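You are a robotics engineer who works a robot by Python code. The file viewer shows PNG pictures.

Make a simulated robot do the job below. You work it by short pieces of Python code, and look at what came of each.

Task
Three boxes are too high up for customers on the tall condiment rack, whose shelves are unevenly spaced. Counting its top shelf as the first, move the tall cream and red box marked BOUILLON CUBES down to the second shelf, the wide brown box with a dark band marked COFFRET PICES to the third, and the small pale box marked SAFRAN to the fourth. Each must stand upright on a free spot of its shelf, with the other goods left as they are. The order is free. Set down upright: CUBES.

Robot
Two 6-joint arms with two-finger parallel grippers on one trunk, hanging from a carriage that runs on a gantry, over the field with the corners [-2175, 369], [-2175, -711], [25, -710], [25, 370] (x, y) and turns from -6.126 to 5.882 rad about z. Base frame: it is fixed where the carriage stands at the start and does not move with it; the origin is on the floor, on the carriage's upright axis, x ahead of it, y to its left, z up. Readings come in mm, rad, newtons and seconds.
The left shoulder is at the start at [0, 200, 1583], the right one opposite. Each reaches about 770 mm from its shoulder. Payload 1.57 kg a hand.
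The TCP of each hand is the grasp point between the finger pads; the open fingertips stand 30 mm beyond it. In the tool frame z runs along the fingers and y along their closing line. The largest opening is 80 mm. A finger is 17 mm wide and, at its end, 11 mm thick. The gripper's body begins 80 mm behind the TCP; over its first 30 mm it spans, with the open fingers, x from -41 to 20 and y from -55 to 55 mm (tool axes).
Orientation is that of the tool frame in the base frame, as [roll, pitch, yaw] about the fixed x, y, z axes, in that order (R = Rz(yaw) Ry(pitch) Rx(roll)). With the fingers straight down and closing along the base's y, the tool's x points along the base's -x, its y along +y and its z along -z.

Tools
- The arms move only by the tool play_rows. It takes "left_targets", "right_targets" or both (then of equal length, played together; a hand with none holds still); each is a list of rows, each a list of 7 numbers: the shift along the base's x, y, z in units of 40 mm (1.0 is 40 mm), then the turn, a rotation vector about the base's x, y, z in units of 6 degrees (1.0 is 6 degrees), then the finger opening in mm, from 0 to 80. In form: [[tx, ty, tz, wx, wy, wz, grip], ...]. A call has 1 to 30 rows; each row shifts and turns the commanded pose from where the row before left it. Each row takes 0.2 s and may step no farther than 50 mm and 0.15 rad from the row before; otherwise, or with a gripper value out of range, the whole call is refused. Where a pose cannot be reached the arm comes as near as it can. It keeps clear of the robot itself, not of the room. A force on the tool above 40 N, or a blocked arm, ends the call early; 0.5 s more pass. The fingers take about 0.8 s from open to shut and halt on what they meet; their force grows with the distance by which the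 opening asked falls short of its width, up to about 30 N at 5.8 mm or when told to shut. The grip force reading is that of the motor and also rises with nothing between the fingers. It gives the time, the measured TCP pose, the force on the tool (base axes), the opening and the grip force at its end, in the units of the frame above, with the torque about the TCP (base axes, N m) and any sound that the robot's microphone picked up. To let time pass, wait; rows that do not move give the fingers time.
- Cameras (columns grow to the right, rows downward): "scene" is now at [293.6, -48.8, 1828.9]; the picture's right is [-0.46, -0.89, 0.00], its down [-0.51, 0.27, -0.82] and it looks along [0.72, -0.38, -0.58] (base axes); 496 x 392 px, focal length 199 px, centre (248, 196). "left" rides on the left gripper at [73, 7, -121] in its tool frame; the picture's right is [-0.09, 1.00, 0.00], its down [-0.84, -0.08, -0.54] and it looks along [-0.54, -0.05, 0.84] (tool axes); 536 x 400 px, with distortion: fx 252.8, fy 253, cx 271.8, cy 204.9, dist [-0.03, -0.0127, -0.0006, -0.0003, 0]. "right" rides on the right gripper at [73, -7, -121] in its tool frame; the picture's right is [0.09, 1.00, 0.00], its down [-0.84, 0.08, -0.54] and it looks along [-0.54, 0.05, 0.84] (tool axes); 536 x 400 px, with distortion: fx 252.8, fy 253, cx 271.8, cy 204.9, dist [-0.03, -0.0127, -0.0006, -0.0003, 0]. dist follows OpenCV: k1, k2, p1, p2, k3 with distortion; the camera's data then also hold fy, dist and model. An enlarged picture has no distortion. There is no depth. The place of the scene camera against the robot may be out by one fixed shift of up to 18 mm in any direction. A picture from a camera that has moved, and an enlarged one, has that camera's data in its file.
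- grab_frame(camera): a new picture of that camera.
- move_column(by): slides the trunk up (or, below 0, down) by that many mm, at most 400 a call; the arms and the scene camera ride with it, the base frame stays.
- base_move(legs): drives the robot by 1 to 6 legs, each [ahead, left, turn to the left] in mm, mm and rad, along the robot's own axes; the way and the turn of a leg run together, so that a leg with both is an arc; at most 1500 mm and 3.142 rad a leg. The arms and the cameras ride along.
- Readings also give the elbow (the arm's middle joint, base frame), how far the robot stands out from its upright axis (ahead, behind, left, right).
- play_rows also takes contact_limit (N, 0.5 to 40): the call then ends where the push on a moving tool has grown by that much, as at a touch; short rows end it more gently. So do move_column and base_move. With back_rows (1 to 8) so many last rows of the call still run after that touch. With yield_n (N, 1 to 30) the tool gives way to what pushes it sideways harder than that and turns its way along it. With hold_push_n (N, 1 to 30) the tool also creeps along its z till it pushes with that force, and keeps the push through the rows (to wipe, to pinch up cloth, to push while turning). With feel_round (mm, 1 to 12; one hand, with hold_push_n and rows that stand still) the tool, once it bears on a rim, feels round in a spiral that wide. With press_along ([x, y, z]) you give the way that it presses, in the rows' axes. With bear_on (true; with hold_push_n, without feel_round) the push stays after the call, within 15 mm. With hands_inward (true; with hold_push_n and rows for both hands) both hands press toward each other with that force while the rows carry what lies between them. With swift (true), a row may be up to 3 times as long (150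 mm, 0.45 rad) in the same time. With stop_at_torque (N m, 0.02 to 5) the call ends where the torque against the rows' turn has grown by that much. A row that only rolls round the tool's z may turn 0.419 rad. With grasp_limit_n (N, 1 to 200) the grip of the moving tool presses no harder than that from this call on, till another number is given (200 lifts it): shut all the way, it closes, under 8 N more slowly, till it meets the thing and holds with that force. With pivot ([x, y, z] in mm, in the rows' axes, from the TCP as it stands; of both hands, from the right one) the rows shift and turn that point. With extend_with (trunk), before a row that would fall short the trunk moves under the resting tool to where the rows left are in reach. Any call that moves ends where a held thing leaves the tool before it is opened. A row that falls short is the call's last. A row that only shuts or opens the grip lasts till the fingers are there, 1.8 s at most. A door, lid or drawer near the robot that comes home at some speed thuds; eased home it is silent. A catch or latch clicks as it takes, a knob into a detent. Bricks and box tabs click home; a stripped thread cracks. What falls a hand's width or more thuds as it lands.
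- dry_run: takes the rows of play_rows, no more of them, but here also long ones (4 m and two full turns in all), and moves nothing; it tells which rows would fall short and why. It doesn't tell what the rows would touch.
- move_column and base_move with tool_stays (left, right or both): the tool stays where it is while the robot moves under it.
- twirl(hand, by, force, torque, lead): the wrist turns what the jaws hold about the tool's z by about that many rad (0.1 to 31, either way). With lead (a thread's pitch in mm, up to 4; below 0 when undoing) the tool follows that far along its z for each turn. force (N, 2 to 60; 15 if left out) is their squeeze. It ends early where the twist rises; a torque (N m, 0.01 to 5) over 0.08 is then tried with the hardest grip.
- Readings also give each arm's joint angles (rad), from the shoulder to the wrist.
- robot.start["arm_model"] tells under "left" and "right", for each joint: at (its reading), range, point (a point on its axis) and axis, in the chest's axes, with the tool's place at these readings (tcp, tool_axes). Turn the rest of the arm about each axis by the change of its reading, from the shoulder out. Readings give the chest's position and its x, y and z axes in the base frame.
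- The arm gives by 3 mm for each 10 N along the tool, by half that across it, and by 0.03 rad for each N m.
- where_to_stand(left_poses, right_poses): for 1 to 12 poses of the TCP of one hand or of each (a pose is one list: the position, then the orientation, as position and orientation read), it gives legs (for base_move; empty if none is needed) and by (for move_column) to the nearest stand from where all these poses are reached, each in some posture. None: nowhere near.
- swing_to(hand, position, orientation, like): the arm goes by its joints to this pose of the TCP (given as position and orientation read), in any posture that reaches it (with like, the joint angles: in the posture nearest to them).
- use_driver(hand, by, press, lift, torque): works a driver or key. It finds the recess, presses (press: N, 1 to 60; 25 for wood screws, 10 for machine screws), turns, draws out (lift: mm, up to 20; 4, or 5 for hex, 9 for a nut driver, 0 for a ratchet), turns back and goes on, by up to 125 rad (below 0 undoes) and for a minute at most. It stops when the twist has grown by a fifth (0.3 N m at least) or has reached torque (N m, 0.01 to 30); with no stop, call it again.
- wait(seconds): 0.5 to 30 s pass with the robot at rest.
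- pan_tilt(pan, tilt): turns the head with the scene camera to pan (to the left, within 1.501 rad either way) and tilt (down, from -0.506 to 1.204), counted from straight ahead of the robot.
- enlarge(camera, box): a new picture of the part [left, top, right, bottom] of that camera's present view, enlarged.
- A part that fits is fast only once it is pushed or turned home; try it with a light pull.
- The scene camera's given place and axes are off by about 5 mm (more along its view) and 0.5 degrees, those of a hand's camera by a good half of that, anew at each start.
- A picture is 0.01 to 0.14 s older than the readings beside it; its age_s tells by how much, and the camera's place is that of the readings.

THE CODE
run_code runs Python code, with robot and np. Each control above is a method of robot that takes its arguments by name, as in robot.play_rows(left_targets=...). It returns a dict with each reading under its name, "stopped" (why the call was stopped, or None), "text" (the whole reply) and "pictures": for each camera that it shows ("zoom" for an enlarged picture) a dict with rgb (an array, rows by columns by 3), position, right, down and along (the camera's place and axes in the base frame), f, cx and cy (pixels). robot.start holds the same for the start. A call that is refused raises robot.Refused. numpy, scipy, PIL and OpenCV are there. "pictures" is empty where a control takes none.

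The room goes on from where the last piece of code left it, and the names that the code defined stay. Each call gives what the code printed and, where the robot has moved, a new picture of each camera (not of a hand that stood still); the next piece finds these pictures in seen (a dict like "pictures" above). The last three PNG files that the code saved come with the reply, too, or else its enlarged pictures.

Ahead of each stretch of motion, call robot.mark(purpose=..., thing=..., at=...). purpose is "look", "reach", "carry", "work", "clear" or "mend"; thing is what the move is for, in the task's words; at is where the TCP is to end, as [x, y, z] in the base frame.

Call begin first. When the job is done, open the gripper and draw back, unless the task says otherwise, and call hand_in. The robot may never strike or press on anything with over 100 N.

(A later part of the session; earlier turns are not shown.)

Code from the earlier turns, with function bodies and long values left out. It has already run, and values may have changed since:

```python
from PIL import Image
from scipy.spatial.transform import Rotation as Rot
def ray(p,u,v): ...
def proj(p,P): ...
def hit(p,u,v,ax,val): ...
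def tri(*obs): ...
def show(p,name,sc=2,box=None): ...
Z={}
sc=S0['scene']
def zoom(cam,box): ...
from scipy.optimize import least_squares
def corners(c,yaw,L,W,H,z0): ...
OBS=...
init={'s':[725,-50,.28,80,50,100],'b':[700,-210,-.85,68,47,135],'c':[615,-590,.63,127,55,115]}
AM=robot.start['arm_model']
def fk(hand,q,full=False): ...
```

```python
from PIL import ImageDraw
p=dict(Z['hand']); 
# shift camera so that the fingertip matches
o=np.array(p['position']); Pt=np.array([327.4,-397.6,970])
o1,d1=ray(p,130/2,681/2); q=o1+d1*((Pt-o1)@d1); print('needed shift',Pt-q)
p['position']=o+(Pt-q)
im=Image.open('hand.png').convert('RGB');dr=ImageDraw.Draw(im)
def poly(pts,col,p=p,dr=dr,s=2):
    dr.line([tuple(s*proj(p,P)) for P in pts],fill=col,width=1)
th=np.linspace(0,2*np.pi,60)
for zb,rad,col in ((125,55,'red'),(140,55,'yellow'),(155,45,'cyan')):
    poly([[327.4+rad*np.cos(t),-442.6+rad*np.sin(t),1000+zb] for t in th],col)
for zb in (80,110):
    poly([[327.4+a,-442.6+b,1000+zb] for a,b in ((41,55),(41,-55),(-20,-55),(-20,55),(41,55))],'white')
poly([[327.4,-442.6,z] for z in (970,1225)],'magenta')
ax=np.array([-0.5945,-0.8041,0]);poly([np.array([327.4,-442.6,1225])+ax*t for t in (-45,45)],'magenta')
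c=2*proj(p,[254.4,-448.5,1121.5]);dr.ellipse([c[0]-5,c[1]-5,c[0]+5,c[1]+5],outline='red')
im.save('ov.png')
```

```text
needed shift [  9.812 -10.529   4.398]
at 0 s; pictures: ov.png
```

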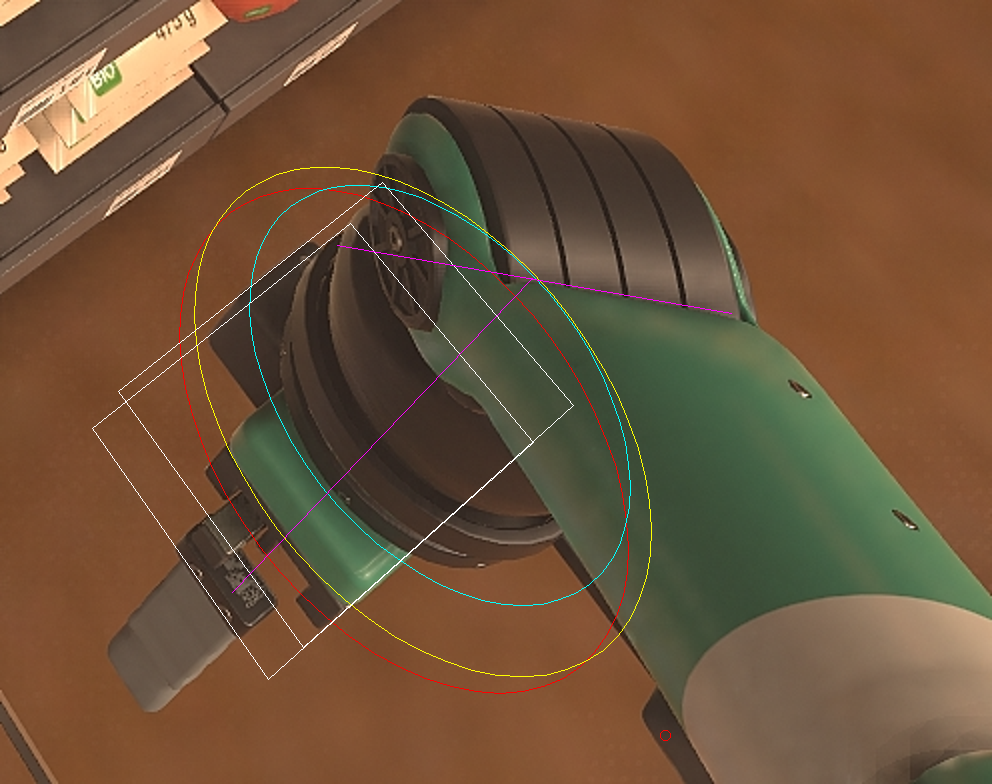

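```python
def Rz(a): return Rot.from_euler('z',a).as_matrix()
def toolR(yaw,pitch):  # degrees; pitch>0 = down; camera (tool x) up
    y,p=np.radians([yaw,pitch])
    z=np.array([np.cos(y)*np.cos(p),np.sin(y)*np.cos(p),-np.sin(p)])
    x=np.array([np.cos(y)*np.sin(p),np.sin(y)*np.sin(p),np.cos(p)])
    return np.column_stack([x,np.cross(z,x),z])
def fkw(hand,q,st):  # st=(x,y,heading,chest z)
    P,T,pts=fk(hand,q,True);R=Rz(st[2]);o=np.array([st[0],st[1],st[3]])
    return R@P+o,R@T,[R@p+o for p in pts]
IDX=[0,1,3,4,5,6]
def ik(hand,P,T,st,q0):
    def f(x):
        q=np.zeros(7);q[IDX]=x
        p,t,_=fkw(hand,q,st)
        return np.concatenate([(p-P),200*Rot.from_matrix(t@T.T).as_rotvec()])
    r=least_squares(f,np.array(q0,float)[IDX],method='lm')
    q=np.zeros(7);q[IDX]=r.x
    return q,float(np.linalg.norm(r.fun))
RNG=np.array(AM['left']['range'])
def margin(q): return float(min(np.min(q[IDX]-RNG[IDX,0]),np.min(RNG[IDX,1]-q[IDX])))
def allik(hand,P,T,st):
    out=[]
    for j5 in (-2.2,-.8,.8,2.2):
        for j6 in (-.7,.9):
            for j7 in (-2,0,2):
                q,e=ik(hand,P,T,st,[0,1.0,0,1.0,j5,j6,j7])
                q[[4,6]]=(q[[4,6]]+np.pi)%(2*np.pi)-np.pi
                if e<1 and margin(q)>-.3 and not any(np.allclose(q,o,atol=.02) for o in out): out.append(q)
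    return out
for name,hand,P,yp,st in [
 ('B pick L','left',[695,-209,1778],(-52,10),(20,-295,np.radians(-22),1630)),
 ('B place L','left',[575,-80,1525],(-15,10),(20,-295,np.radians(-22),1630)),
 ('S pick L','left',[712,-53,1750],(17,10),(20,-600,np.radians(-30),1630)),
 ('C pick R','right',[605,-608,1760],(36,10),(20,-600,np.radians(-30),1630)),
 ('S pick R','right',[712,-53,1750],(17,10),(20,150,np.radians(10),1630)),
 ('B pick R','right',[695,-209,1778],(37,10),(20,-130,np.radians(10),1630)),
 ]:
    for q in allik(hand,np.array(P,float),toolR(*yp),st): print(name,q,round(margin(q),2))
```

```text
B pick L [ 0.545  1.516  0.     0.995 -2.083  1.432 -0.549] 0.58
B place L [ 0.701  0.407  0.     2.299 -2.561  1.379 -0.237] 0.27
S pick L [ 1.206  1.497  0.     0.887  0.443 -1.047  2.838] -0.09
S pick L [ 1.206  1.497  0.     0.888 -2.699  1.047 -0.303] 0.16
C pick R [-0.592  1.63   0.     0.601  0.678 -0.985  2.614] -0.03
C pick R [-0.592  1.631  0.     0.599 -2.463  0.984 -0.528] 0.4
C pick R [-0.592  1.936  0.    -0.098  0.933 -0.709  2.236] -0.13
S pick R [ 0.333  1.372  0.     1.241 -2.671  1.27  -0.234] 0.19
B pick R [ 0.208  1.496  0.     1.053 -2.44   1.283 -0.375] 0.42
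at 0 s; pictures: none, as the robot has not moved
```

```python
import itertools
def boxpts(xr,yr,zr,n=(3,3,3)):
    return np.array(list(itertools.product(np.linspace(*xr,n[0]),np.linspace(*yr,n[1]),np.linspace(*zr,n[2]))))
def ring(r,z,n=12): return np.array([[r*np.cos(t),r*np.sin(t),z] for t in np.linspace(0,2*np.pi,n,endpoint=False)])
HP={'fing':np.vstack([boxpts((-9,9),(40,55),(-80,30),(2,2,7)),boxpts((-9,9),(-55,-40),(-80,30),(2,2,7))]),
    'body':np.vstack([boxpts((-41,20),(-55,55),(-110,-80),(3,5,2)),ring(45,-115),ring(45,-135),ring(45,-160),ring(40,-190)]),
    'cam':boxpts((45,98),(-30,30),(-150,-103),(3,3,3))}
def dbox(P,lo,hi):
    d=np.maximum(np.array(lo)-P,P-np.array(hi));return np.linalg.norm(np.maximum(d,0),axis=1)+np.minimum(d.max(1),0)
def mkobs(XF=515,dz=0,dy=0):
    O={}
    for i,z in enumerate((1698,1447,1162,895,592)):
        O['s%d'%(i+1)]=([XF,-3000,z-46+dz],[830,3000,z+dz])
    g={'s2R':(-3000,-172,1447,1550),'s2L':(50,3000,1447,1620),'tag':(-275,-173,1616,1700),'s3L':(-148,3000,1162,1350),'s3R':(-3000,-385,1162,1270),'s4L':(-355,3000,895,1070),'s4R':(-3000,-700,895,1070),'low':(-3000,3000,0,850)}
    for k,(a,b,c,d) in g.items():
        O[k]=([XF-3 if k in('tag','low') else XF+8,a+dy,c+dz],[XF if k=='tag' else 830,b+dy,d+dz])
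    return O
OB=mkobs()
def clear(hand,q,st,held=None,O=None):
    O=O or OB
    P,T,pts=fkw(hand,q,st)
    parts={k:(v@T.T+P,0) for k,v in HP.items()}
    if held is not None: parts['held']=(held@T.T+P,0)
    parts['fore']=(np.linspace(pts[5],pts[4],9),38);parts['elb']=(np.linspace(pts[4],pts[3],3),55);parts['upper']=(np.linspace(pts[3],pts[1],6),55)
    res={}
    for k,(X,r) in parts.items():
        res[k]=min((round(float(dbox(X,*o).min()-r)),n) for n,o in O.items())
    return res
def chk(hand,way,st,q0,held=None):
    q=q0
    for w in way:
        q,e=ik(hand,np.array(w[:3],float),toolR(*w[3:5]),st,q)
        c=clear(hand,q,st,held)
        print(w,q[IDX].round(2),'e%.1f m%.2f'%(e,margin(q)),{k:v for k,v in c.items() if v[0]<45})
    return q
q0=np.array([0.3,1.4,0,1.2,-2.3,1.3,-.4])
for stA in [(20,-20,np.radians(10),1633),(20,0,np.radians(8),1633)]:
    print(stA)
    chk('right',[(500,-356,1790,37,8),(600,-281,1775,37,8),(692,-211,1770,37,8),(692,-211,1790,37,8),(560,-240,1795,37,8),(455,-230,1780,37,8),(440,-180,1650,35,8),(450,-135,1540,33,8),(575,-55,1535,30,8),(575,-55,1519,30,8)],stA,q0)
```

```text
(20, -20, np.float64(0.17453292519943295), 1633)
(500, -356, 1790, 37, 8) [ 0.97  1.34  1.6  -1.72  1.68 -0.2 ] e0.0 m0.33 {}
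(600, -281, 1775, 37, 8) [ 0.67  1.35  1.43 -2.02  1.55 -0.33] e0.0 m0.45 {}
(692, -211, 1770, 37, 8) [ 0.45  1.48  0.99 -2.19  1.3  -0.54] e0.0 m0.68 {'body': (43, 's1'), 'fore': (26, 's1'), 'elb': (42, 's1')}
(692, -211, 1790, 37, 8) [ 0.45  1.55  0.92 -2.19  1.3  -0.54] e0.0 m0.62 {'fore': (38, 's1'), 'elb': (42, 's1')}
(560, -240, 1795, 37, 8) [ 0.62  1.34  1.68 -2.06  1.66 -0.1 ] e0.0 m0.35 {}
(455, -230, 1780, 37, 8) [ 0.76  1.27  2.15 -1.86  1.8   0.27] e0.0 m0.21 {}
(440, -180, 1650, 35, 8) [ 0.6   0.79  2.56 -2.07  1.82  0.19] e0.0 m0.00 {'fing': (15, 'tag')}
(450, -135, 1540, 33, 8) [ 0.36  0.29  2.59 -2.39  1.52 -0.18] e0.0 m-0.02 {'fing': (19, 's2R')}
(575, -55, 1535, 30, 8) [ 0.02  0.51  2.07 -2.74  1.19 -0.21] e0.0 m0.12 {'fing': (29, 's2R'), 'body': (21, 's2R'), 'cam': (6, 's1')}
(575, -55, 1519, 30, 8) [ 0.02  0.47  2.05 -2.73  1.13 -0.23] e0.0 m0.13 {'fing': (29, 's2R'), 'body': (21, 's2R'), 'cam': (22, 's1')}
(20, 0, np.float64(0.13962634015954636), 1633)
(500, -356, 1790, 37, 8) [ 0.96  1.37  1.49 -1.71  1.68 -0.28] e0.0 m0.33 {}
(600, -281, 1775, 37, 8) [ 0.67  1.38  1.33 -1.99  1.54 -0.4 ] e0.0 m0.47 {}
(692, -211, 1770, 37, 8) [ 0.45  1.52  0.87 -2.14  1.28 -0.62] e0.0 m0.64 {'body': (43, 's1'), 'fore': (31, 's1')}
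(692, -211, 1790, 37, 8) [ 0.45  1.6   0.78 -2.13  1.27 -0.63] e0.0 m0.56 {}
(560, -240, 1795, 37, 8) [ 0.63  1.36  1.61 -2.03  1.63 -0.16] e0.0 m0.37 {}
(455, -230, 1780, 37, 8) [ 0.77  1.27  2.08 -1.83  1.77  0.2 ] e0.0 m0.24 {}
(440, -180, 1650, 35, 8) [ 0.62  0.79  2.5  -2.02  1.78  0.14] e0.0 m0.06 {'fing': (15, 'tag')}
(450, -135, 1540, 33, 8) [ 0.41  0.31  2.54 -2.31  1.52 -0.21] e0.0 m0.02 {'fing': (19, 's2R')}
(575, -55, 1535, 30, 8) [ 0.05  0.52  2.05 -2.68  1.19 -0.25] e0.0 m0.18 {'fing': (29, 's2R'), 'body': (21, 's2R'), 'cam': (6, 's1')}
(575, -55, 1519, 30, 8) [ 0.05  0.48  2.03 -2.67  1.14 -0.27] e0.0 m0.19 {'fing': (29, 's2R'), 'body': (21, 's2R'), 'cam': (22, 's1')}
at 0 s; pictures: none, as the robot has not moved
```

```python
robot.mark(purpose='reach',thing='BOUILLON CUBES box',at=[692,-211,1768])
r=robot.move_column(by=50);print(r['text'])
r=robot.base_move(legs=[[20,0,0.14]]);print(r['text'])
```

```text
t: 1.2
left_position: [229.1, 199.9, 1049.4]
left_orientation: [3.141, 0.502, 3.141]
left_wrist_force: [0.2, -0.5, 0.2]
left_wrist_torque: [0.03, -0.02, -0.04]
left_opening: 79.8
left_gripper_force: 0.1
left_joint angles: [0.0, -0.429, 0.0, 1.721, 0.002, -0.792, -0.002]
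left_elbow: [-98.1, 201.0, 1343.7]
right_position: [326.7, -442.4, 1049.7]
right_orientation: [-3.141, 0.0, -3.14]
right_wrist_force: [-0.6, -0.1, 0.2]
right_wrist_torque: [-0.01, 0.0, -0.01]
right_opening: 80.1
right_gripper_force: 0.0
right_joint angles: [0.637, 0.764, 0.0, 0.192, 0.0, -0.956, -0.637]
right_elbow: [190.5, -338.6, 1435.6]
trunk travel left (down, up): [-632.0, 4.0]
robot x, y, heading: [-0.7, -0.9, 0.001]
stands out: [378.0, 151.0, 263.0, 497.0]
chest position: [0.0, -0.2, 1634.0]
chest axes: [[1.0, 0.0, 0.0], [0.0, 1.0, 0.0], [0.0, 0.0, 1.0]]
head pan, tilt: [-0.48, 0.616]
t: 2.4
left_position: [218.1, 230.6, 1049.3]
left_orientation: [3.141, 0.5, -2.998]
left_wrist_force: [-0.3, 0.5, 0.0]
left_wrist_torque: [-0.04, 0.01, 0.01]
left_opening: 79.8
left_gripper_force: 0.1
left_joint angles: [0.0, -0.429, 0.0, 1.724, 0.002, -0.794, -0.002]
left_elbow: [-104.8, 184.6, 1343.7]
right_position: [405.8, -389.5, 1050.3]
right_orientation: [3.141, -0.002, -2.996]
right_wrist_force: [0.5, -0.5, -0.6]
right_wrist_torque: [0.01, 0.0, 0.02]
right_opening: 80.1
right_gripper_force: 0.0
right_joint angles: [0.637, 0.766, 0.0, 0.192, 0.0, -0.958, -0.637]
right_elbow: [255.2, -309.4, 1436.4]
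trunk travel left (down, up): [-632.0, 4.0]
robot x, y, heading: [22.2, 0.8, 0.148]
stands out: [378.0, 151.0, 263.0, 497.0]
chest position: [19.7, -0.2, 1633.0]
chest axes: [[0.9896, 0.1437, 0.0], [-0.1437, 0.9896, 0.0], [0.0, 0.0, 1.0]]
head pan, tilt: [-0.48, 0.616]
at 2 s; pictures: scene, right, left
```

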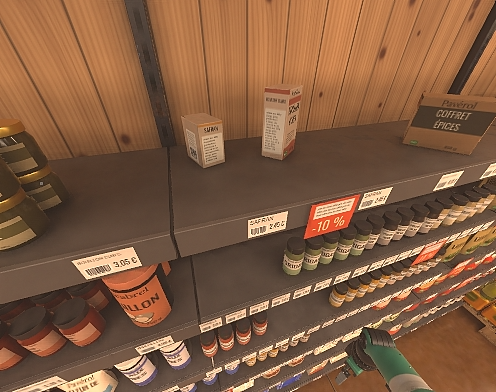

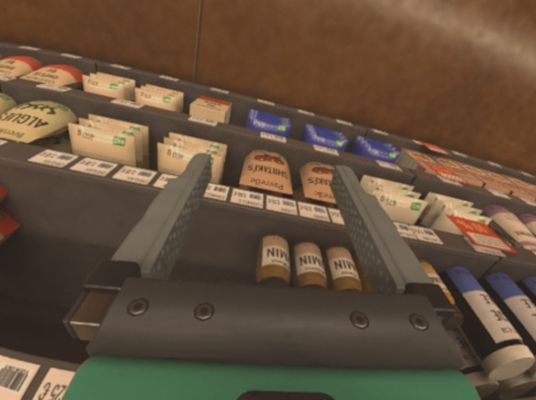

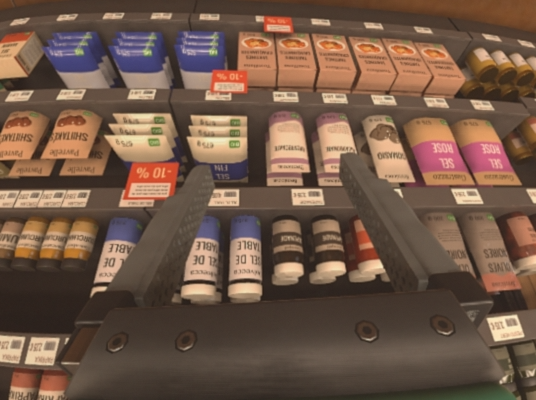

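```python
S1=dict(seen); last=r
print({a:b for a,b in seen['scene'].items() if a!='rgb'})
Z['s1']=zoom('scene',[162,105,247,172]);Z['b1']=zoom('scene',[228,78,338,165]);Z['c1']=zoom('scene',[400,84,496,160])
show(Z['s1'],'s1.png',2);show(Z['b1'],'b1.png',2);show(Z['c1'],'c1.png',2)
```

```text
{'position': array([ 317.5,   -5. , 1878.8]), 'right': array([-0.33 , -0.944,  0.   ]), 'down': array([-0.545,  0.19 , -0.817]), 'along': array([ 0.771, -0.269, -0.577]), 'f': 198.9, 'cx': 248.0, 'cy': 196.0, 'age_s': 0.021}
at 2 s; pictures: s1.png, b1.png, c1.png
```

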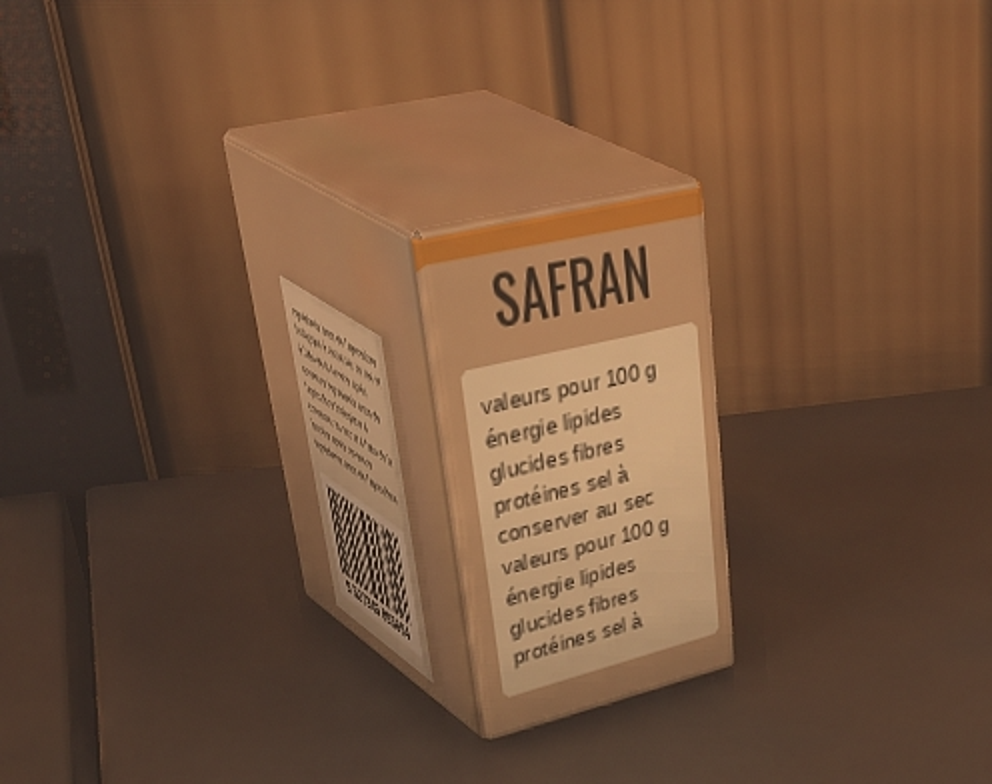

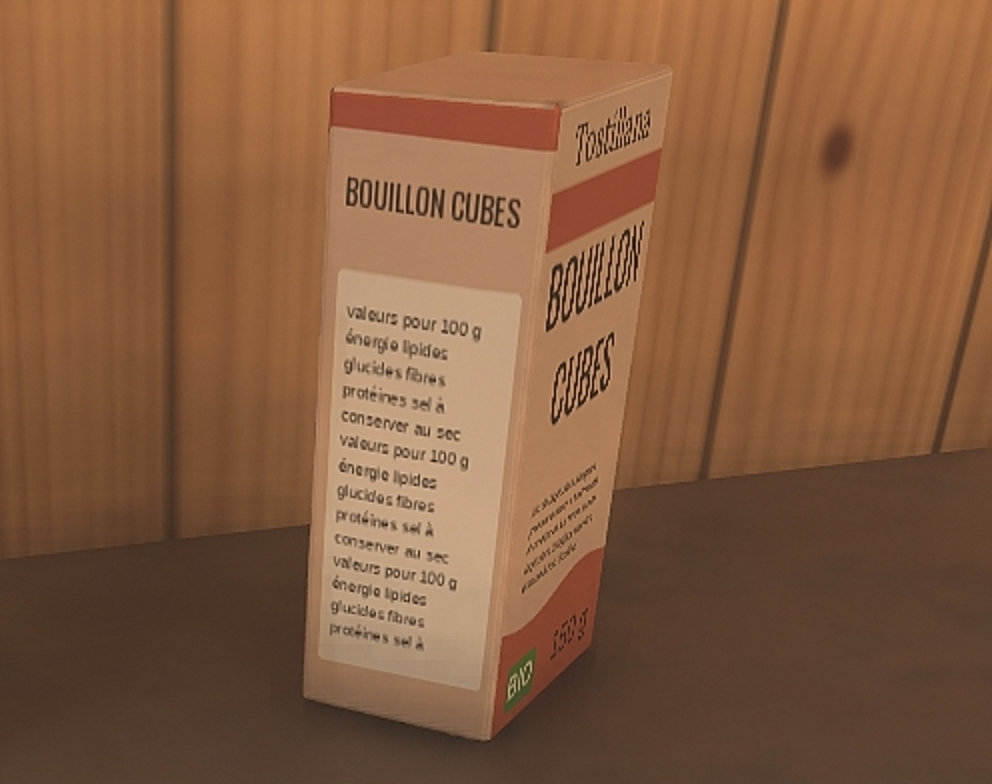

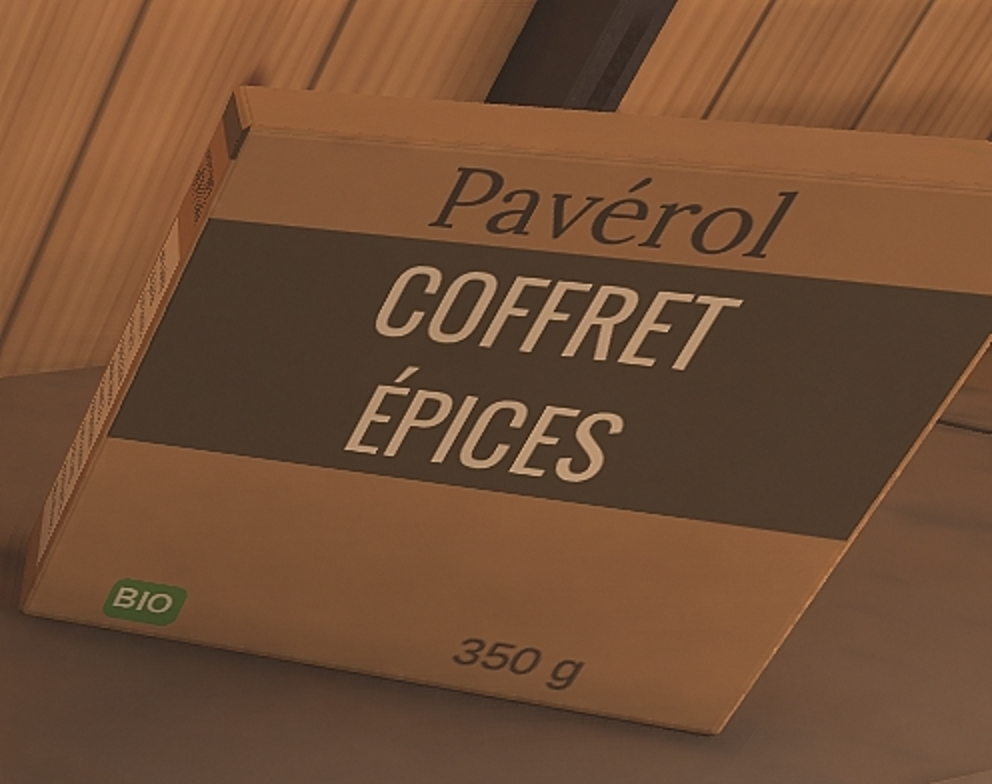

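```python
Z['r1']=zoom('scene',[240,175,360,270]);Z['r0c']=zoom('right',[134,110,402,310]);Z['l1']=zoom('left',[0,130,268,330])
show(Z['r1'],'r1.png',2);show(Z['r0c'],'r0c.png',2);show(Z['l1'],'l1.png',2)
```

```text
at 2 s; pictures: r1.png, r0c.png, l1.png
```

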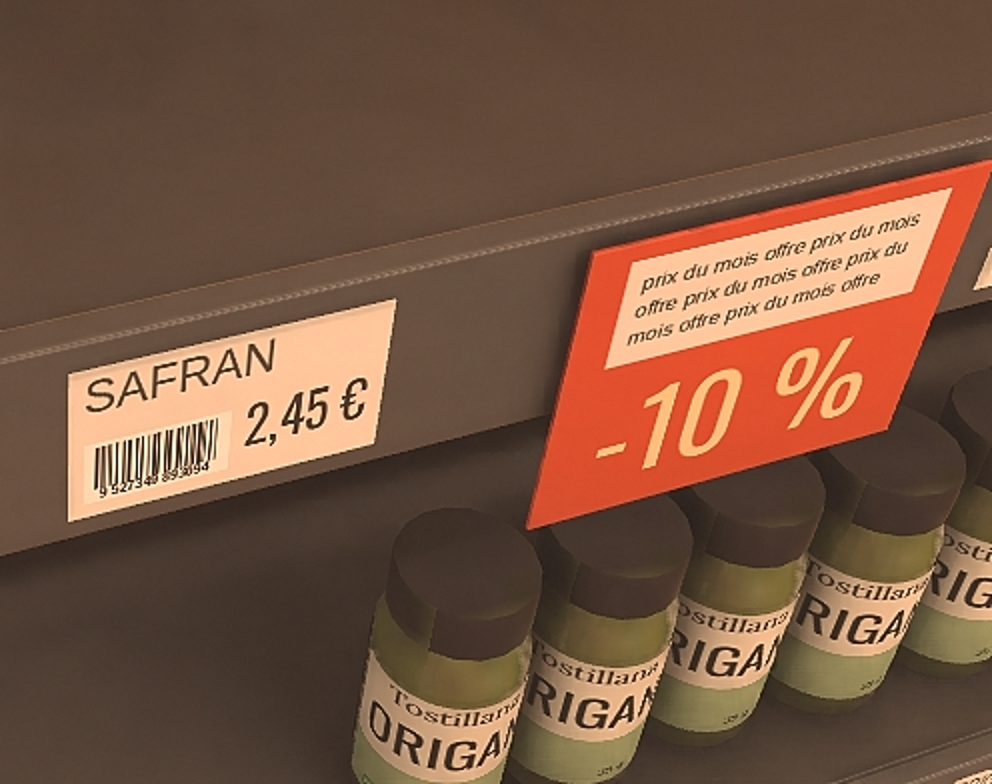

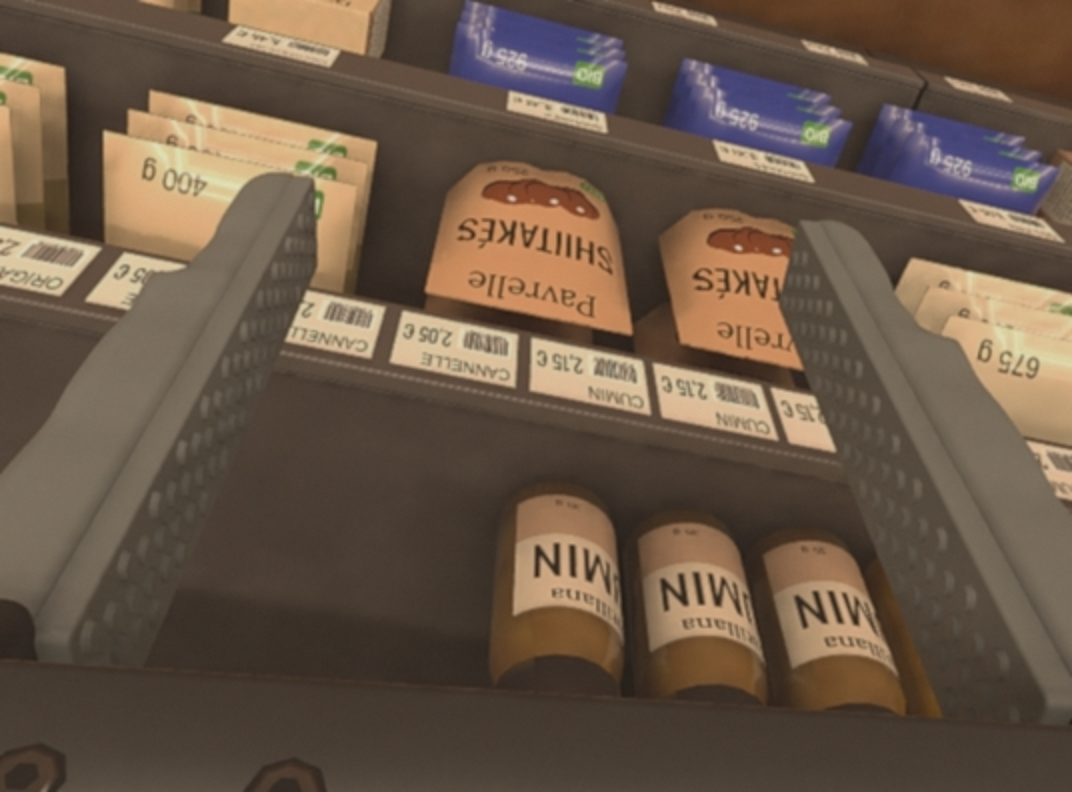

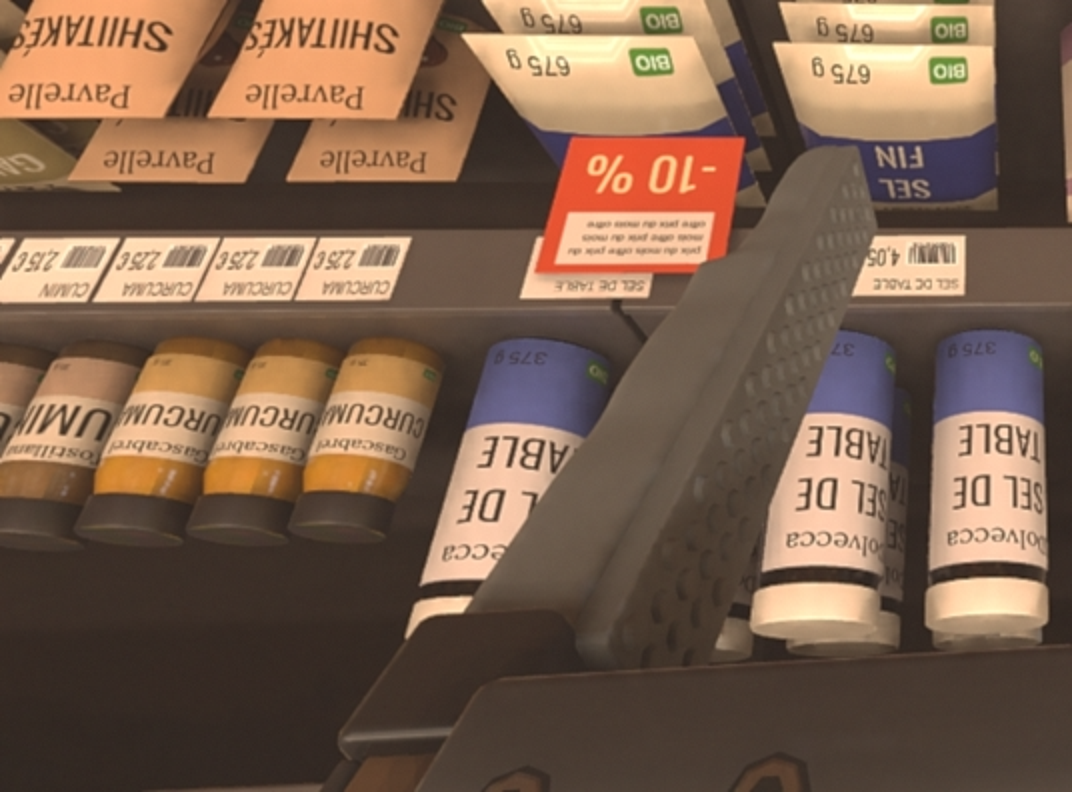

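```python
# third CUMIN label (rightmost of cumin): f: corners; r0c corners
print('cumin3 top-right(-y)',tri((Z['f'],29/2,451/2),(Z['r0c'],528/2,392/2)))
print('cumin3 top-left(+y)',tri((Z['f'],116/2,444/2),(Z['r0c'],651/2,415/2)))
print('cumin3 bot-left',tri((Z['f'],142/2,380/2),(Z['r0c'],644/2,360/2)))
print('cumin2 top-left',tri((Z['f'],204/2,438/2),(Z['r0c'],778/2,440/2)))
print('cumin2 bot-left',tri((Z['f'],226/2,373/2),(Z['r0c'],764/2,385/2)))
print('top label',tri((Z['r1'],68/2,521/2),(Z['f2'],324/2,84/2)),'tag',tri((Z['r1'],527/2,529/2),(Z['f2'],757/2,78/2)))
OBS['s'].append(('s1',dict(nlb=(486,741),nrb=(733,664),flb=(305,593),nlt=(414,235),nrt=(699,179),flt=(223,131),frt=(487,88))))
OBS['b'].append(('b1',dict(nlb=(303,698),nrb=(489,742),frb=(593,650),nlt=(331,88),nrt=(561,104),frt=(673,65),flt=(461,50))))
OBS['c'].append(('c1',dict(flb=(21,611),nlb=(718,736),flt=(250,125),frt=(238,85))))
for k in 'sbc':
    def f(x):
        C=corners(x[:2],*x[2:])
        return np.concatenate([2*proj(Z[p],C[n])-uv for p,d in OBS[k] for n,uv in d.items()])
    r_=least_squares(f,init[k]+[1698]);print(k,r_.x,np.degrees(r_.x[2]),np.abs(r_.fun).max())
```

```text
cumin3 top-right(-y) (array([ 519.346, -369.306,  892.898]), [0.4, 0.4])
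cumin3 top-left(+y) (array([ 520.856, -324.766,  891.055]), [1.3, 1.3])
cumin3 bot-left (array([ 519.353, -324.987,  856.221]), [0.8, 0.8])
cumin2 top-left (array([ 521.255, -277.394,  890.733]), [1.6, 1.6])
cumin2 bot-left (array([ 519.062, -277.109,  856.255]), [0.5, 0.5])
top label (array([ 511.387,  -73.028, 1656.868]), [0.1, 0.1]) tag (array([ 507.607, -172.249, 1623.003]), [0.1, 0.1])
s [ 718.653  -50.358    0.302   75.332   48.818   83.073 1698.493] 17.28277562388469 5.030151345395893
b [ 700.004 -211.554   -0.89    64.868   50.026  133.989 1696.664] -51.01928577396685 4.957911185756643
c [ 619.174 -599.791    0.631  127.227   75.631  107.593 1697.387] 36.17510236054404 3.578950018614478
at 2 s; pictures: none, as the robot has not moved
```

```python
Z['c2']=zoom('scene',[398,88,438,120]);Z['c3']=zoom('scene',[456,88,496,120]);Z['c4']=zoom('scene',[392,120,432,152])
for k in('c2','c3','c4'): show(Z[k],k+'.png',2)
C=corners(r_.x[:2],*r_.x[2:])
for k in('c2','c3','c4'): print(k,Z[k]['f'],{n:(2*proj(Z[k],C[n])).round() for n in C})
```

```text
c2 2436.7 {'nlb': array([1759., 1647.]), 'nlt': array([2645.,  358.]), 'nrb': array([1624., 1395.]), 'nrt': array([2386.,  222.]), 'flb': array([ 103., 1359.]), 'flt': array([636., 203.]), 'frb': array([ 134., 1161.]), 'frt': array([616.,  99.])}
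c3 2436.7 {'nlb': array([ 344., 1647.]), 'nlt': array([1230.,  358.]), 'nrb': array([ 209., 1395.]), 'nrt': array([971., 222.]), 'flb': array([-1312.,  1359.]), 'flt': array([-779.,  203.]), 'frb': array([-1281.,  1161.]), 'frt': array([-799.,   99.])}
c4 2436.7 {'nlb': array([1906.,  863.]), 'nlt': array([2792., -426.]), 'nrb': array([1771.,  611.]), 'nrt': array([2533., -562.]), 'flb': array([250., 575.]), 'flt': array([ 783., -581.]), 'frb': array([281., 377.]), 'frt': array([ 763., -685.])}
at 2 s; pictures: c2.png, c3.png, c4.png
```

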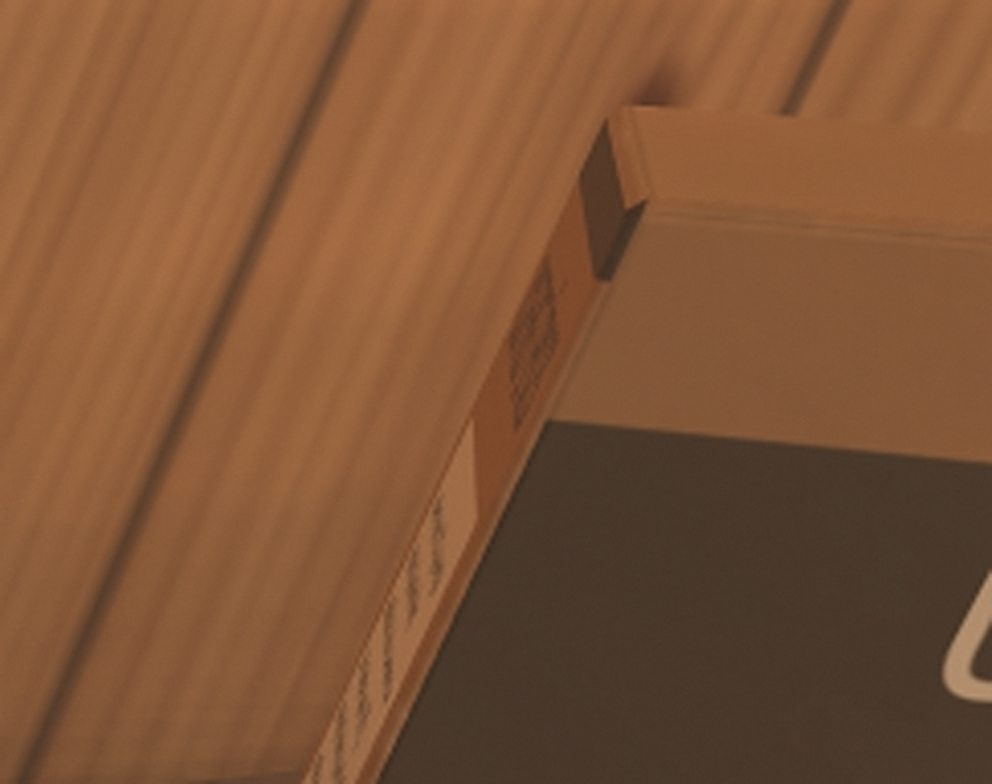

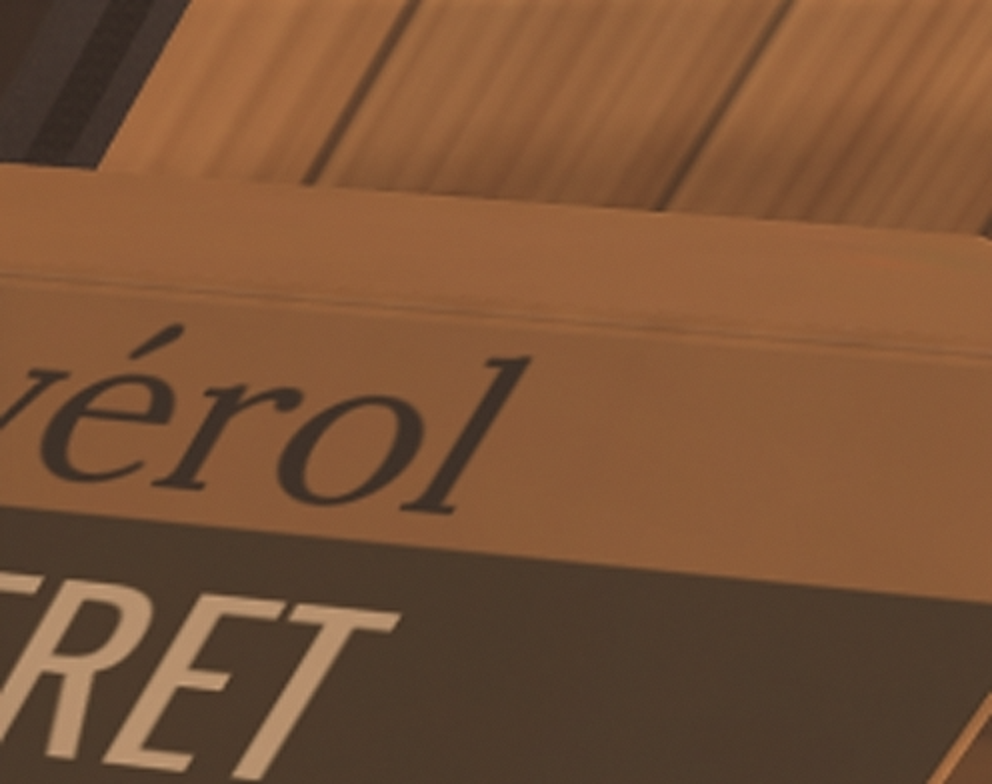

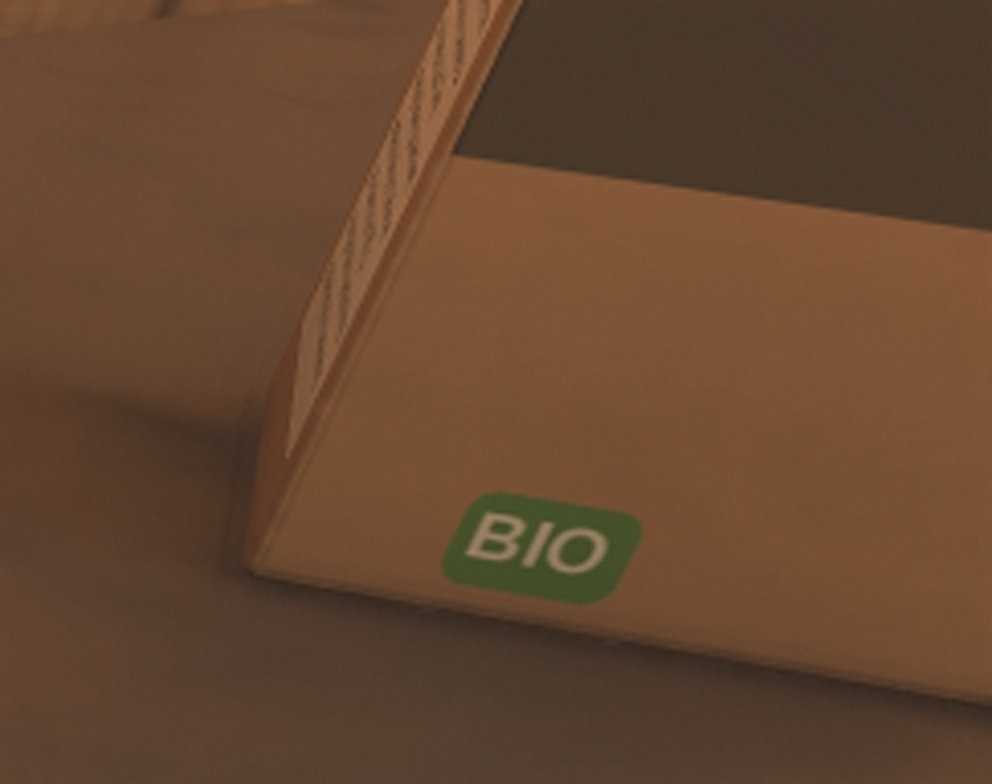

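```python
OB=mkobs(518,0,-8)
def stand(r):
    c=r['chest position'];a=r['chest axes'][0];return (c[0],c[1],np.arctan2(a[1],a[0]),c[2])
def pose(r,h): return np.array(r[h+'_position'],float),Rot.from_euler('xyz',r[h+'_orientation']).as_matrix()
def resample(Ps,Ts,vmax=46,wmax=0.138,n=None,ease=(0,0)):
    d=np.array([max(np.linalg.norm(Ps[i+1]-Ps[i])/vmax,np.linalg.norm(Rot.from_matrix(Ts[i+1]@Ts[i].T).as_rotvec())/wmax,1e-9) for i in range(len(Ps)-1)])
    s=np.concatenate([[0],np.cumsum(d)])
    def wts(m):
        w=np.ones(m)
        for i in range(min(ease[0],m)): w[i]*= (i+1)/(ease[0]+1)
        for i in range(min(ease[1],m)): w[-1-i]*=(i+1)/(ease[1]+1)
        return w
    if n is None:
        n=1
        while wts(n).sum()<s[-1]: n+=1
    w=wts(n);t=np.concatenate([[0],np.cumsum(w)])/w.sum()*s[-1]
    return np.interp(t,s,np.arange(len(Ps)))
def at(Ps,Ts,u):
    i=min(int(u),len(Ps)-2);f=u-i
    return Ps[i]*(1-f)+Ps[i+1]*f,Rot.from_rotvec(f*Rot.from_matrix(Ts[i+1]@Ts[i].T).as_rotvec()).as_matrix()@Ts[i]
def torows(poses,grip):
    rows=[]
    for i in range(len(poses)-1):
        dp=(poses[i+1][0]-poses[i][0])/40;dw=np.degrees(Rot.from_matrix(poses[i+1][1]@poses[i][1].T).as_rotvec())/6
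        rows.append([float(x) for x in (*dp,*dw,grip[i] if np.ndim(grip) else grip)])
    return rows
def ss(s,a,b):
    t=np.clip((s-a)/(b-a),0,1);return t*t*(3-2*t)
from scipy.interpolate import PchipInterpolator as PC
def jpath(hand,st,knots,N=200):
    s=[k[0] for k in knots];Q=PC(s,np.array([k[1] for k in knots],float))(np.linspace(0,1,N))
    F=[fkw(hand,q,st) for q in Q];return Q,[f[0] for f in F],[f[1] for f in F]
st=stand(last);print(st)
qs=np.array(last['right_joint angles'])
aB=np.array([np.cos(np.radians(39)),np.sin(np.radians(39)),0])
gB=np.array([701,-226,1763.])
preB=gB-aB*200+[0,0,25]
qe,e=ik('right',preB,toolR(39,4),st,q0);print(preB,qe,e)
knots=[(0,qs),(.33,[0.95,0.55,0,0.95,0,0.12,-.5]),(.42,[1.08,.62,0,1.15,-.15,.55,-.48]),(.72,[1.2,1.1,0,1.55,-1.05,1.35,-.4]),(1,qe)]
Q,Ps,Ts=jpath('right',st,knots)
U=resample(Ps,Ts);print(len(U)-1)
for u in U:
    q=Q[int(round(u))];c=clear('right',q,st)
    print(Ps[int(round(u))].round(),q[IDX].round(2),min((v[0],k,v[1]) for k,v in c.items()))
```

```text
(19.7, -0.2, np.float64(0.1442022733354534), 1633.0)
[ 545.571 -351.864 1788.   ] [ 0.885  1.377  0.     1.308 -1.735  1.568 -0.452] 3.362259599779799e-13
36
[ 407. -390. 1050.] [ 0.64  0.77  0.19  0.   -0.96 -0.64] (62, 'body', 's3')
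[ 419. -409. 1043.] [ 0.66  0.7   0.29  0.   -0.87 -0.62] (62, 'body', 's3')
[ 434. -431. 1045.] [ 0.69  0.66  0.37  0.   -0.78 -0.6 ] (58, 'body', 's3')
[ 450. -454. 1055.] [ 0.71  0.63  0.44  0.   -0.69 -0.58] (52, 'body', 's3')
[ 467. -481. 1072.] [ 0.74  0.6   0.51  0.   -0.6  -0.57] (41, 'body', 's3')
[ 481. -506. 1093.] [ 0.76  0.59  0.57  0.   -0.51 -0.56] (33, 'body', 's3')
[ 493. -532. 1119.] [ 0.79  0.57  0.62  0.   -0.43 -0.55] (10, 'fing', 's3')
[ 503. -558. 1150.] [ 0.81  0.57  0.68  0.   -0.34 -0.54] (-10, 'fing', 's3')
[ 509. -584. 1186.] [ 0.84  0.56  0.74  0.   -0.25 -0.53] (-22, 'fing', 's3')
[ 512. -604. 1218.] [ 0.86  0.55  0.78  0.   -0.17 -0.52] (-29, 'fing', 's3R')
[ 510. -627. 1262.] [ 0.89  0.55  0.84  0.   -0.07 -0.51] (-34, 'fing', 's3R')
[ 506. -643. 1299.] [ 0.92  0.55  0.89  0.    0.01 -0.51] (-9, 'fing', 's3R')
[ 498. -657. 1337.] [ 0.94  0.55  0.93  0.    0.09 -0.5 ] (33, 'fing', 's3R')
[ 487. -669. 1378.] [ 0.97  0.55  0.98 -0.    0.17 -0.5 ] (30, 'fing', 's2')
[ 471. -680. 1429.] [ 1.    0.56  1.02 -0.03  0.27 -0.49] (-15, 'fing', 's2')
[ 457. -685. 1469.] [ 1.02  0.58  1.06 -0.06  0.35 -0.49] (2, 'fing', 's2')
[ 443. -685. 1509.] [ 1.05  0.59  1.09 -0.09  0.43 -0.49] (20, 'fing', 's2R')
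[ 430. -681. 1545.] [ 1.07  0.61  1.13 -0.12  0.5  -0.48] (33, 'fing', 's2R')
[ 418. -670. 1585.] [ 1.08  0.63  1.16 -0.16  0.58 -0.48] (53, 'fing', 's2R')
[ 408. -656. 1621.] [ 1.1   0.65  1.2  -0.21  0.65 -0.47] (54, 'fing', 's1')
[ 398. -637. 1657.] [ 1.11  0.68  1.24 -0.26  0.72 -0.47] (57, 'fing', 's1')
[ 389. -616. 1689.] [ 1.12  0.71  1.27 -0.32  0.79 -0.46] (66, 'fing', 's1')
[ 381. -592. 1718.] [ 1.14  0.74  1.31 -0.38  0.85 -0.45] (79, 'fing', 's1')
[ 374. -567. 1743.] [ 1.15  0.77  1.34 -0.44  0.91 -0.45] (94, 'fing', 's1')
[ 369. -541. 1764.] [ 1.16  0.81  1.38 -0.5   0.98 -0.44] (107, 'fing', 's1')
[ 366. -522. 1776.] [ 1.16  0.84  1.4  -0.55  1.02 -0.43] (115, 'fing', 's1')
[ 364. -493. 1792.] [ 1.17  0.88  1.44 -0.64  1.09 -0.43] (124, 'fing', 's1')
[ 364. -471. 1801.] [ 1.18  0.92  1.47 -0.7   1.14 -0.42] (128, 'body', 's1')
[ 365. -453. 1806.] [ 1.19  0.96  1.49 -0.77  1.19 -0.41] (130, 'body', 's1')
[ 369. -434. 1810.] [ 1.19  1.    1.52 -0.85  1.24 -0.41] (131, 'body', 's1')
[ 377. -419. 1812.] [ 1.2   1.05  1.54 -0.95  1.3  -0.4 ] (132, 'body', 's1')
[ 387. -411. 1812.] [ 1.2   1.1   1.55 -1.05  1.35 -0.4 ] (130, 'body', 's1')
[ 403. -407. 1810.] [ 1.19  1.15  1.55 -1.15  1.4  -0.4 ] (124, 'fing', 's1')
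[ 429. -400. 1807.] [ 1.16  1.21  1.53 -1.3   1.46 -0.41] (111, 'fing', 's1')
[ 465. -389. 1803.] [ 1.08  1.28  1.48 -1.46  1.52 -0.42] (94, 'body', 's1')
[ 507. -372. 1797.] [ 0.98  1.33  1.4  -1.61  1.56 -0.43] (70, 'body', 's1')
[ 546. -352. 1788.] [ 0.89  1.38  1.31 -1.74  1.57 -0.45] (55, 'body', 's1')
at 2 s; pictures: none, as the robot has not moved
```

```python
def fkv(hand,Q,st):
    m=AM[hand];N=len(Q);R=np.tile(Rz(st[2]),(N,1,1));t=np.tile([st[0],st[1],st[3]],(N,1)).astype(float);pts=[]
    for i in range(7):
        p=np.array(m['point'][i]);pts.append(R@p+t)
        a=np.array(m['axis'][i])
        if np.linalg.norm(a)<.5: continue
        Ri=Rot.from_rotvec(np.outer(Q[:,i]-m['at'][i],a/np.linalg.norm(a))).as_matrix()
        t=np.einsum('nij,nj->ni',R,p-Ri@p)+t;R=R@Ri
    return R@np.array(m['tcp'])+t,R@np.array(m['tool_axes']).T,pts
HALL=np.vstack([boxpts((-9,9),(-55,55),(-40,30),(2,2,2)),boxpts((-41,20),(-55,55),(-110,-80),(2,2,2)),boxpts((45,98),(-30,30),(-150,-103),(2,2,2))])
def optpath(hand,st,qa,qb,K=16,cl=55,init=None,ztop=1700,XF=518):
    def full(x):
        Q=np.zeros((K+1,7));Q[0]=qa;Q[-1]=qb;Q[1:-1][:,IDX]=x.reshape(K-1,6);return Q
    def f(x):
        Q=full(x);P,T,pts=fkv(hand,Q,st)
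        dP=np.diff(P,axis=0)/46;dW=Rot.from_matrix(T[1:]@T[:-1].transpose(0,2,1)).as_rotvec()/.138
        dQ=np.diff(Q[:,IDX],axis=0)/.25
        X=np.einsum('nij,kj->nki',T,HALL)+P[:,None]
        d=np.maximum(XF-X[...,0],X[...,2]-ztop);dw=np.maximum(XF-pts[5][:,0],pts[5][:,2]-ztop)-45
        j6=(Q[1:,5]+Q[:-1,5])/2
        lim=np.maximum(0,RNG[IDX,0]+.12-Q[1:-1][:,IDX])+np.maximum(0,Q[1:-1][:,IDX]-RNG[IDX,1]+.12)
        hc=np.array([st[0],st[1],st[3]+230])+Rz(st[2])@[220,0,0]
        dh=np.linalg.norm(np.concatenate([X,pts[5][:,None]],1)-hc,axis=2)
        return np.concatenate([dP.ravel(),dW.ravel(),dQ.ravel(),2*np.diff(dP,axis=0).ravel(),2*np.diff(dW,axis=0).ravel(),
            (np.maximum(0,cl-d[1:-1])*.5).ravel(),np.maximum(0,cl-dw[1:-1])*.5,np.diff(Q[:,4])*60*np.exp(-(j6/.3)**2),30*lim.ravel(),(np.maximum(0,220-dh[1:-1])*.2).ravel()])
    x0=(init if init is not None else np.linspace(qa,qb,K+1))[1:-1][:,IDX].ravel()
    r=least_squares(f,x0,max_nfev=60);return full(r.x),r.cost
Qk,c=optpath('right',st,qs,qe,init=Q[np.linspace(0,199,17).astype(int)]);print(c)
Q2,Ps,Ts=jpath('right',st,list(zip(np.linspace(0,1,len(Qk)),Qk)),N=300)
U=resample(Ps,Ts,48,.145);print(len(U)-1)
for u in U:
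    q=Q2[int(round(u))];c=clear('right',q,st)
    print(Ps[int(round(u))].round(),q[IDX].round(2),min((v[0],k,v[1]) for k,v in c.items()))
```

```text
58.35344482602487
28
[ 407. -390. 1050.] [ 0.64  0.77  0.19  0.   -0.96 -0.64] (62, 'body', 's3')
[ 415. -422. 1048.] [ 0.65  0.71  0.31 -0.1  -0.9  -0.64] (57, 'body', 's3')
[ 422. -449. 1051.] [ 0.67  0.65  0.42 -0.18 -0.84 -0.64] (55, 'body', 's3')
[ 427. -476. 1057.] [ 0.69  0.57  0.55 -0.28 -0.77 -0.65] (56, 'body', 's3')
[ 429. -498. 1068.] [ 0.71  0.5   0.66 -0.35 -0.71 -0.66] (59, 'body', 's3')
[ 430. -518. 1082.] [ 0.73  0.44  0.77 -0.43 -0.63 -0.68] (61, 'fing', 's3')
[ 430. -537. 1101.] [ 0.77  0.38  0.87 -0.49 -0.53 -0.69] (55, 'fing', 's3')
[ 430. -552. 1123.] [ 0.8   0.33  0.96 -0.54 -0.42 -0.73] (54, 'fing', 's3')
[ 429. -566. 1151.] [ 0.85  0.28  1.04 -0.56 -0.3  -0.78] (59, 'fing', 's3')
[ 428. -577. 1180.] [ 0.89  0.25  1.1  -0.56 -0.17 -0.84] (65, 'fing', 's3R')
[ 427. -585. 1210.] [ 0.93  0.22  1.14 -0.56 -0.05 -0.9 ] (67, 'fing', 's3R')
[ 426. -590. 1243.] [ 0.97  0.21  1.18 -0.56  0.08 -0.95] (70, 'fing', 's3')
[ 425. -593. 1278.] [ 1.    0.21  1.2  -0.56  0.21 -0.99] (71, 'fing', 's3R')
[ 425. -593. 1310.] [ 1.03  0.21  1.22 -0.57  0.33 -1.04] (68, 'fing', 's3R')
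[ 422. -593. 1347.] [ 1.05  0.22  1.25 -0.58  0.44 -1.05] (74, 'fing', 's2')
[ 420. -590. 1386.] [ 1.09  0.24  1.28 -0.65  0.54 -1.03] (74, 'fing', 's2')
[ 417. -586. 1425.] [ 1.12  0.27  1.33 -0.73  0.62 -0.99] (60, 'fing', 's2')
[ 414. -581. 1471.] [ 1.16  0.31  1.39 -0.82  0.71 -0.93] (60, 'fing', 's2')
[ 410. -574. 1515.] [ 1.19  0.36  1.44 -0.91  0.79 -0.87] (69, 'fing', 's2R')
[ 407. -566. 1560.] [ 1.22  0.43  1.5  -0.99  0.86 -0.79] (71, 'fing', 's2R')
[ 404. -555. 1605.] [ 1.25  0.51  1.55 -1.06  0.93 -0.72] (83, 'fing', 's2R')
[ 405. -541. 1647.] [ 1.26  0.6   1.58 -1.13  1.   -0.64] (63, 'fing', 's1')
[ 409. -523. 1692.] [ 1.27  0.72  1.61 -1.2   1.07 -0.57] (56, 'fing', 's1')
[ 419. -505. 1731.] [ 1.25  0.86  1.6  -1.27  1.14 -0.5 ] (53, 'fing', 's1')
[ 438. -480. 1764.] [ 1.21  0.99  1.56 -1.34  1.21 -0.46] (67, 'fing', 's1')
[ 461. -451. 1788.] [ 1.15  1.12  1.51 -1.43  1.3  -0.43] (81, 'fing', 's1')
[ 487. -421. 1803.] [ 1.08  1.24  1.45 -1.52  1.39 -0.42] (76, 'body', 's1')
[ 518. -385. 1802.] [ 0.98  1.33  1.37 -1.63  1.49 -0.42] (65, 'body', 's1')
[ 546. -352. 1788.] [ 0.89  1.38  1.31 -1.74  1.57 -0.45] (55, 'body', 's1')
at 2 s; pictures: none, as the robot has not moved
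```

```python
U=resample(Ps,Ts,48,.145,n=30,ease=(1,2))
poses=[at(Ps,Ts,u) for u in U];poses[0]=pose(last,'right')
rows=torows(poses,80)
a=np.array(rows);print(np.linalg.norm(a[:,:3],axis=1).max()*40,np.linalg.norm(a[:,3:6],axis=1).max()*np.pi/30,[round(Q2[int(round(u))][5],2) for u in U[8:15]])
d=robot.dry_run(right_targets=rows);print(d)
```

```text
45.756546083677385 0.13856825486979749 [np.float64(-0.38), np.float64(-0.25), np.float64(-0.13), np.float64(-0.01), np.float64(0.12), np.float64(0.24), np.float64(0.36)]
{'stopped': None, 'text': 'every row is in reach', 'every row is in reach': '', 'pictures': {}}
at 2 s; pictures: scene
```

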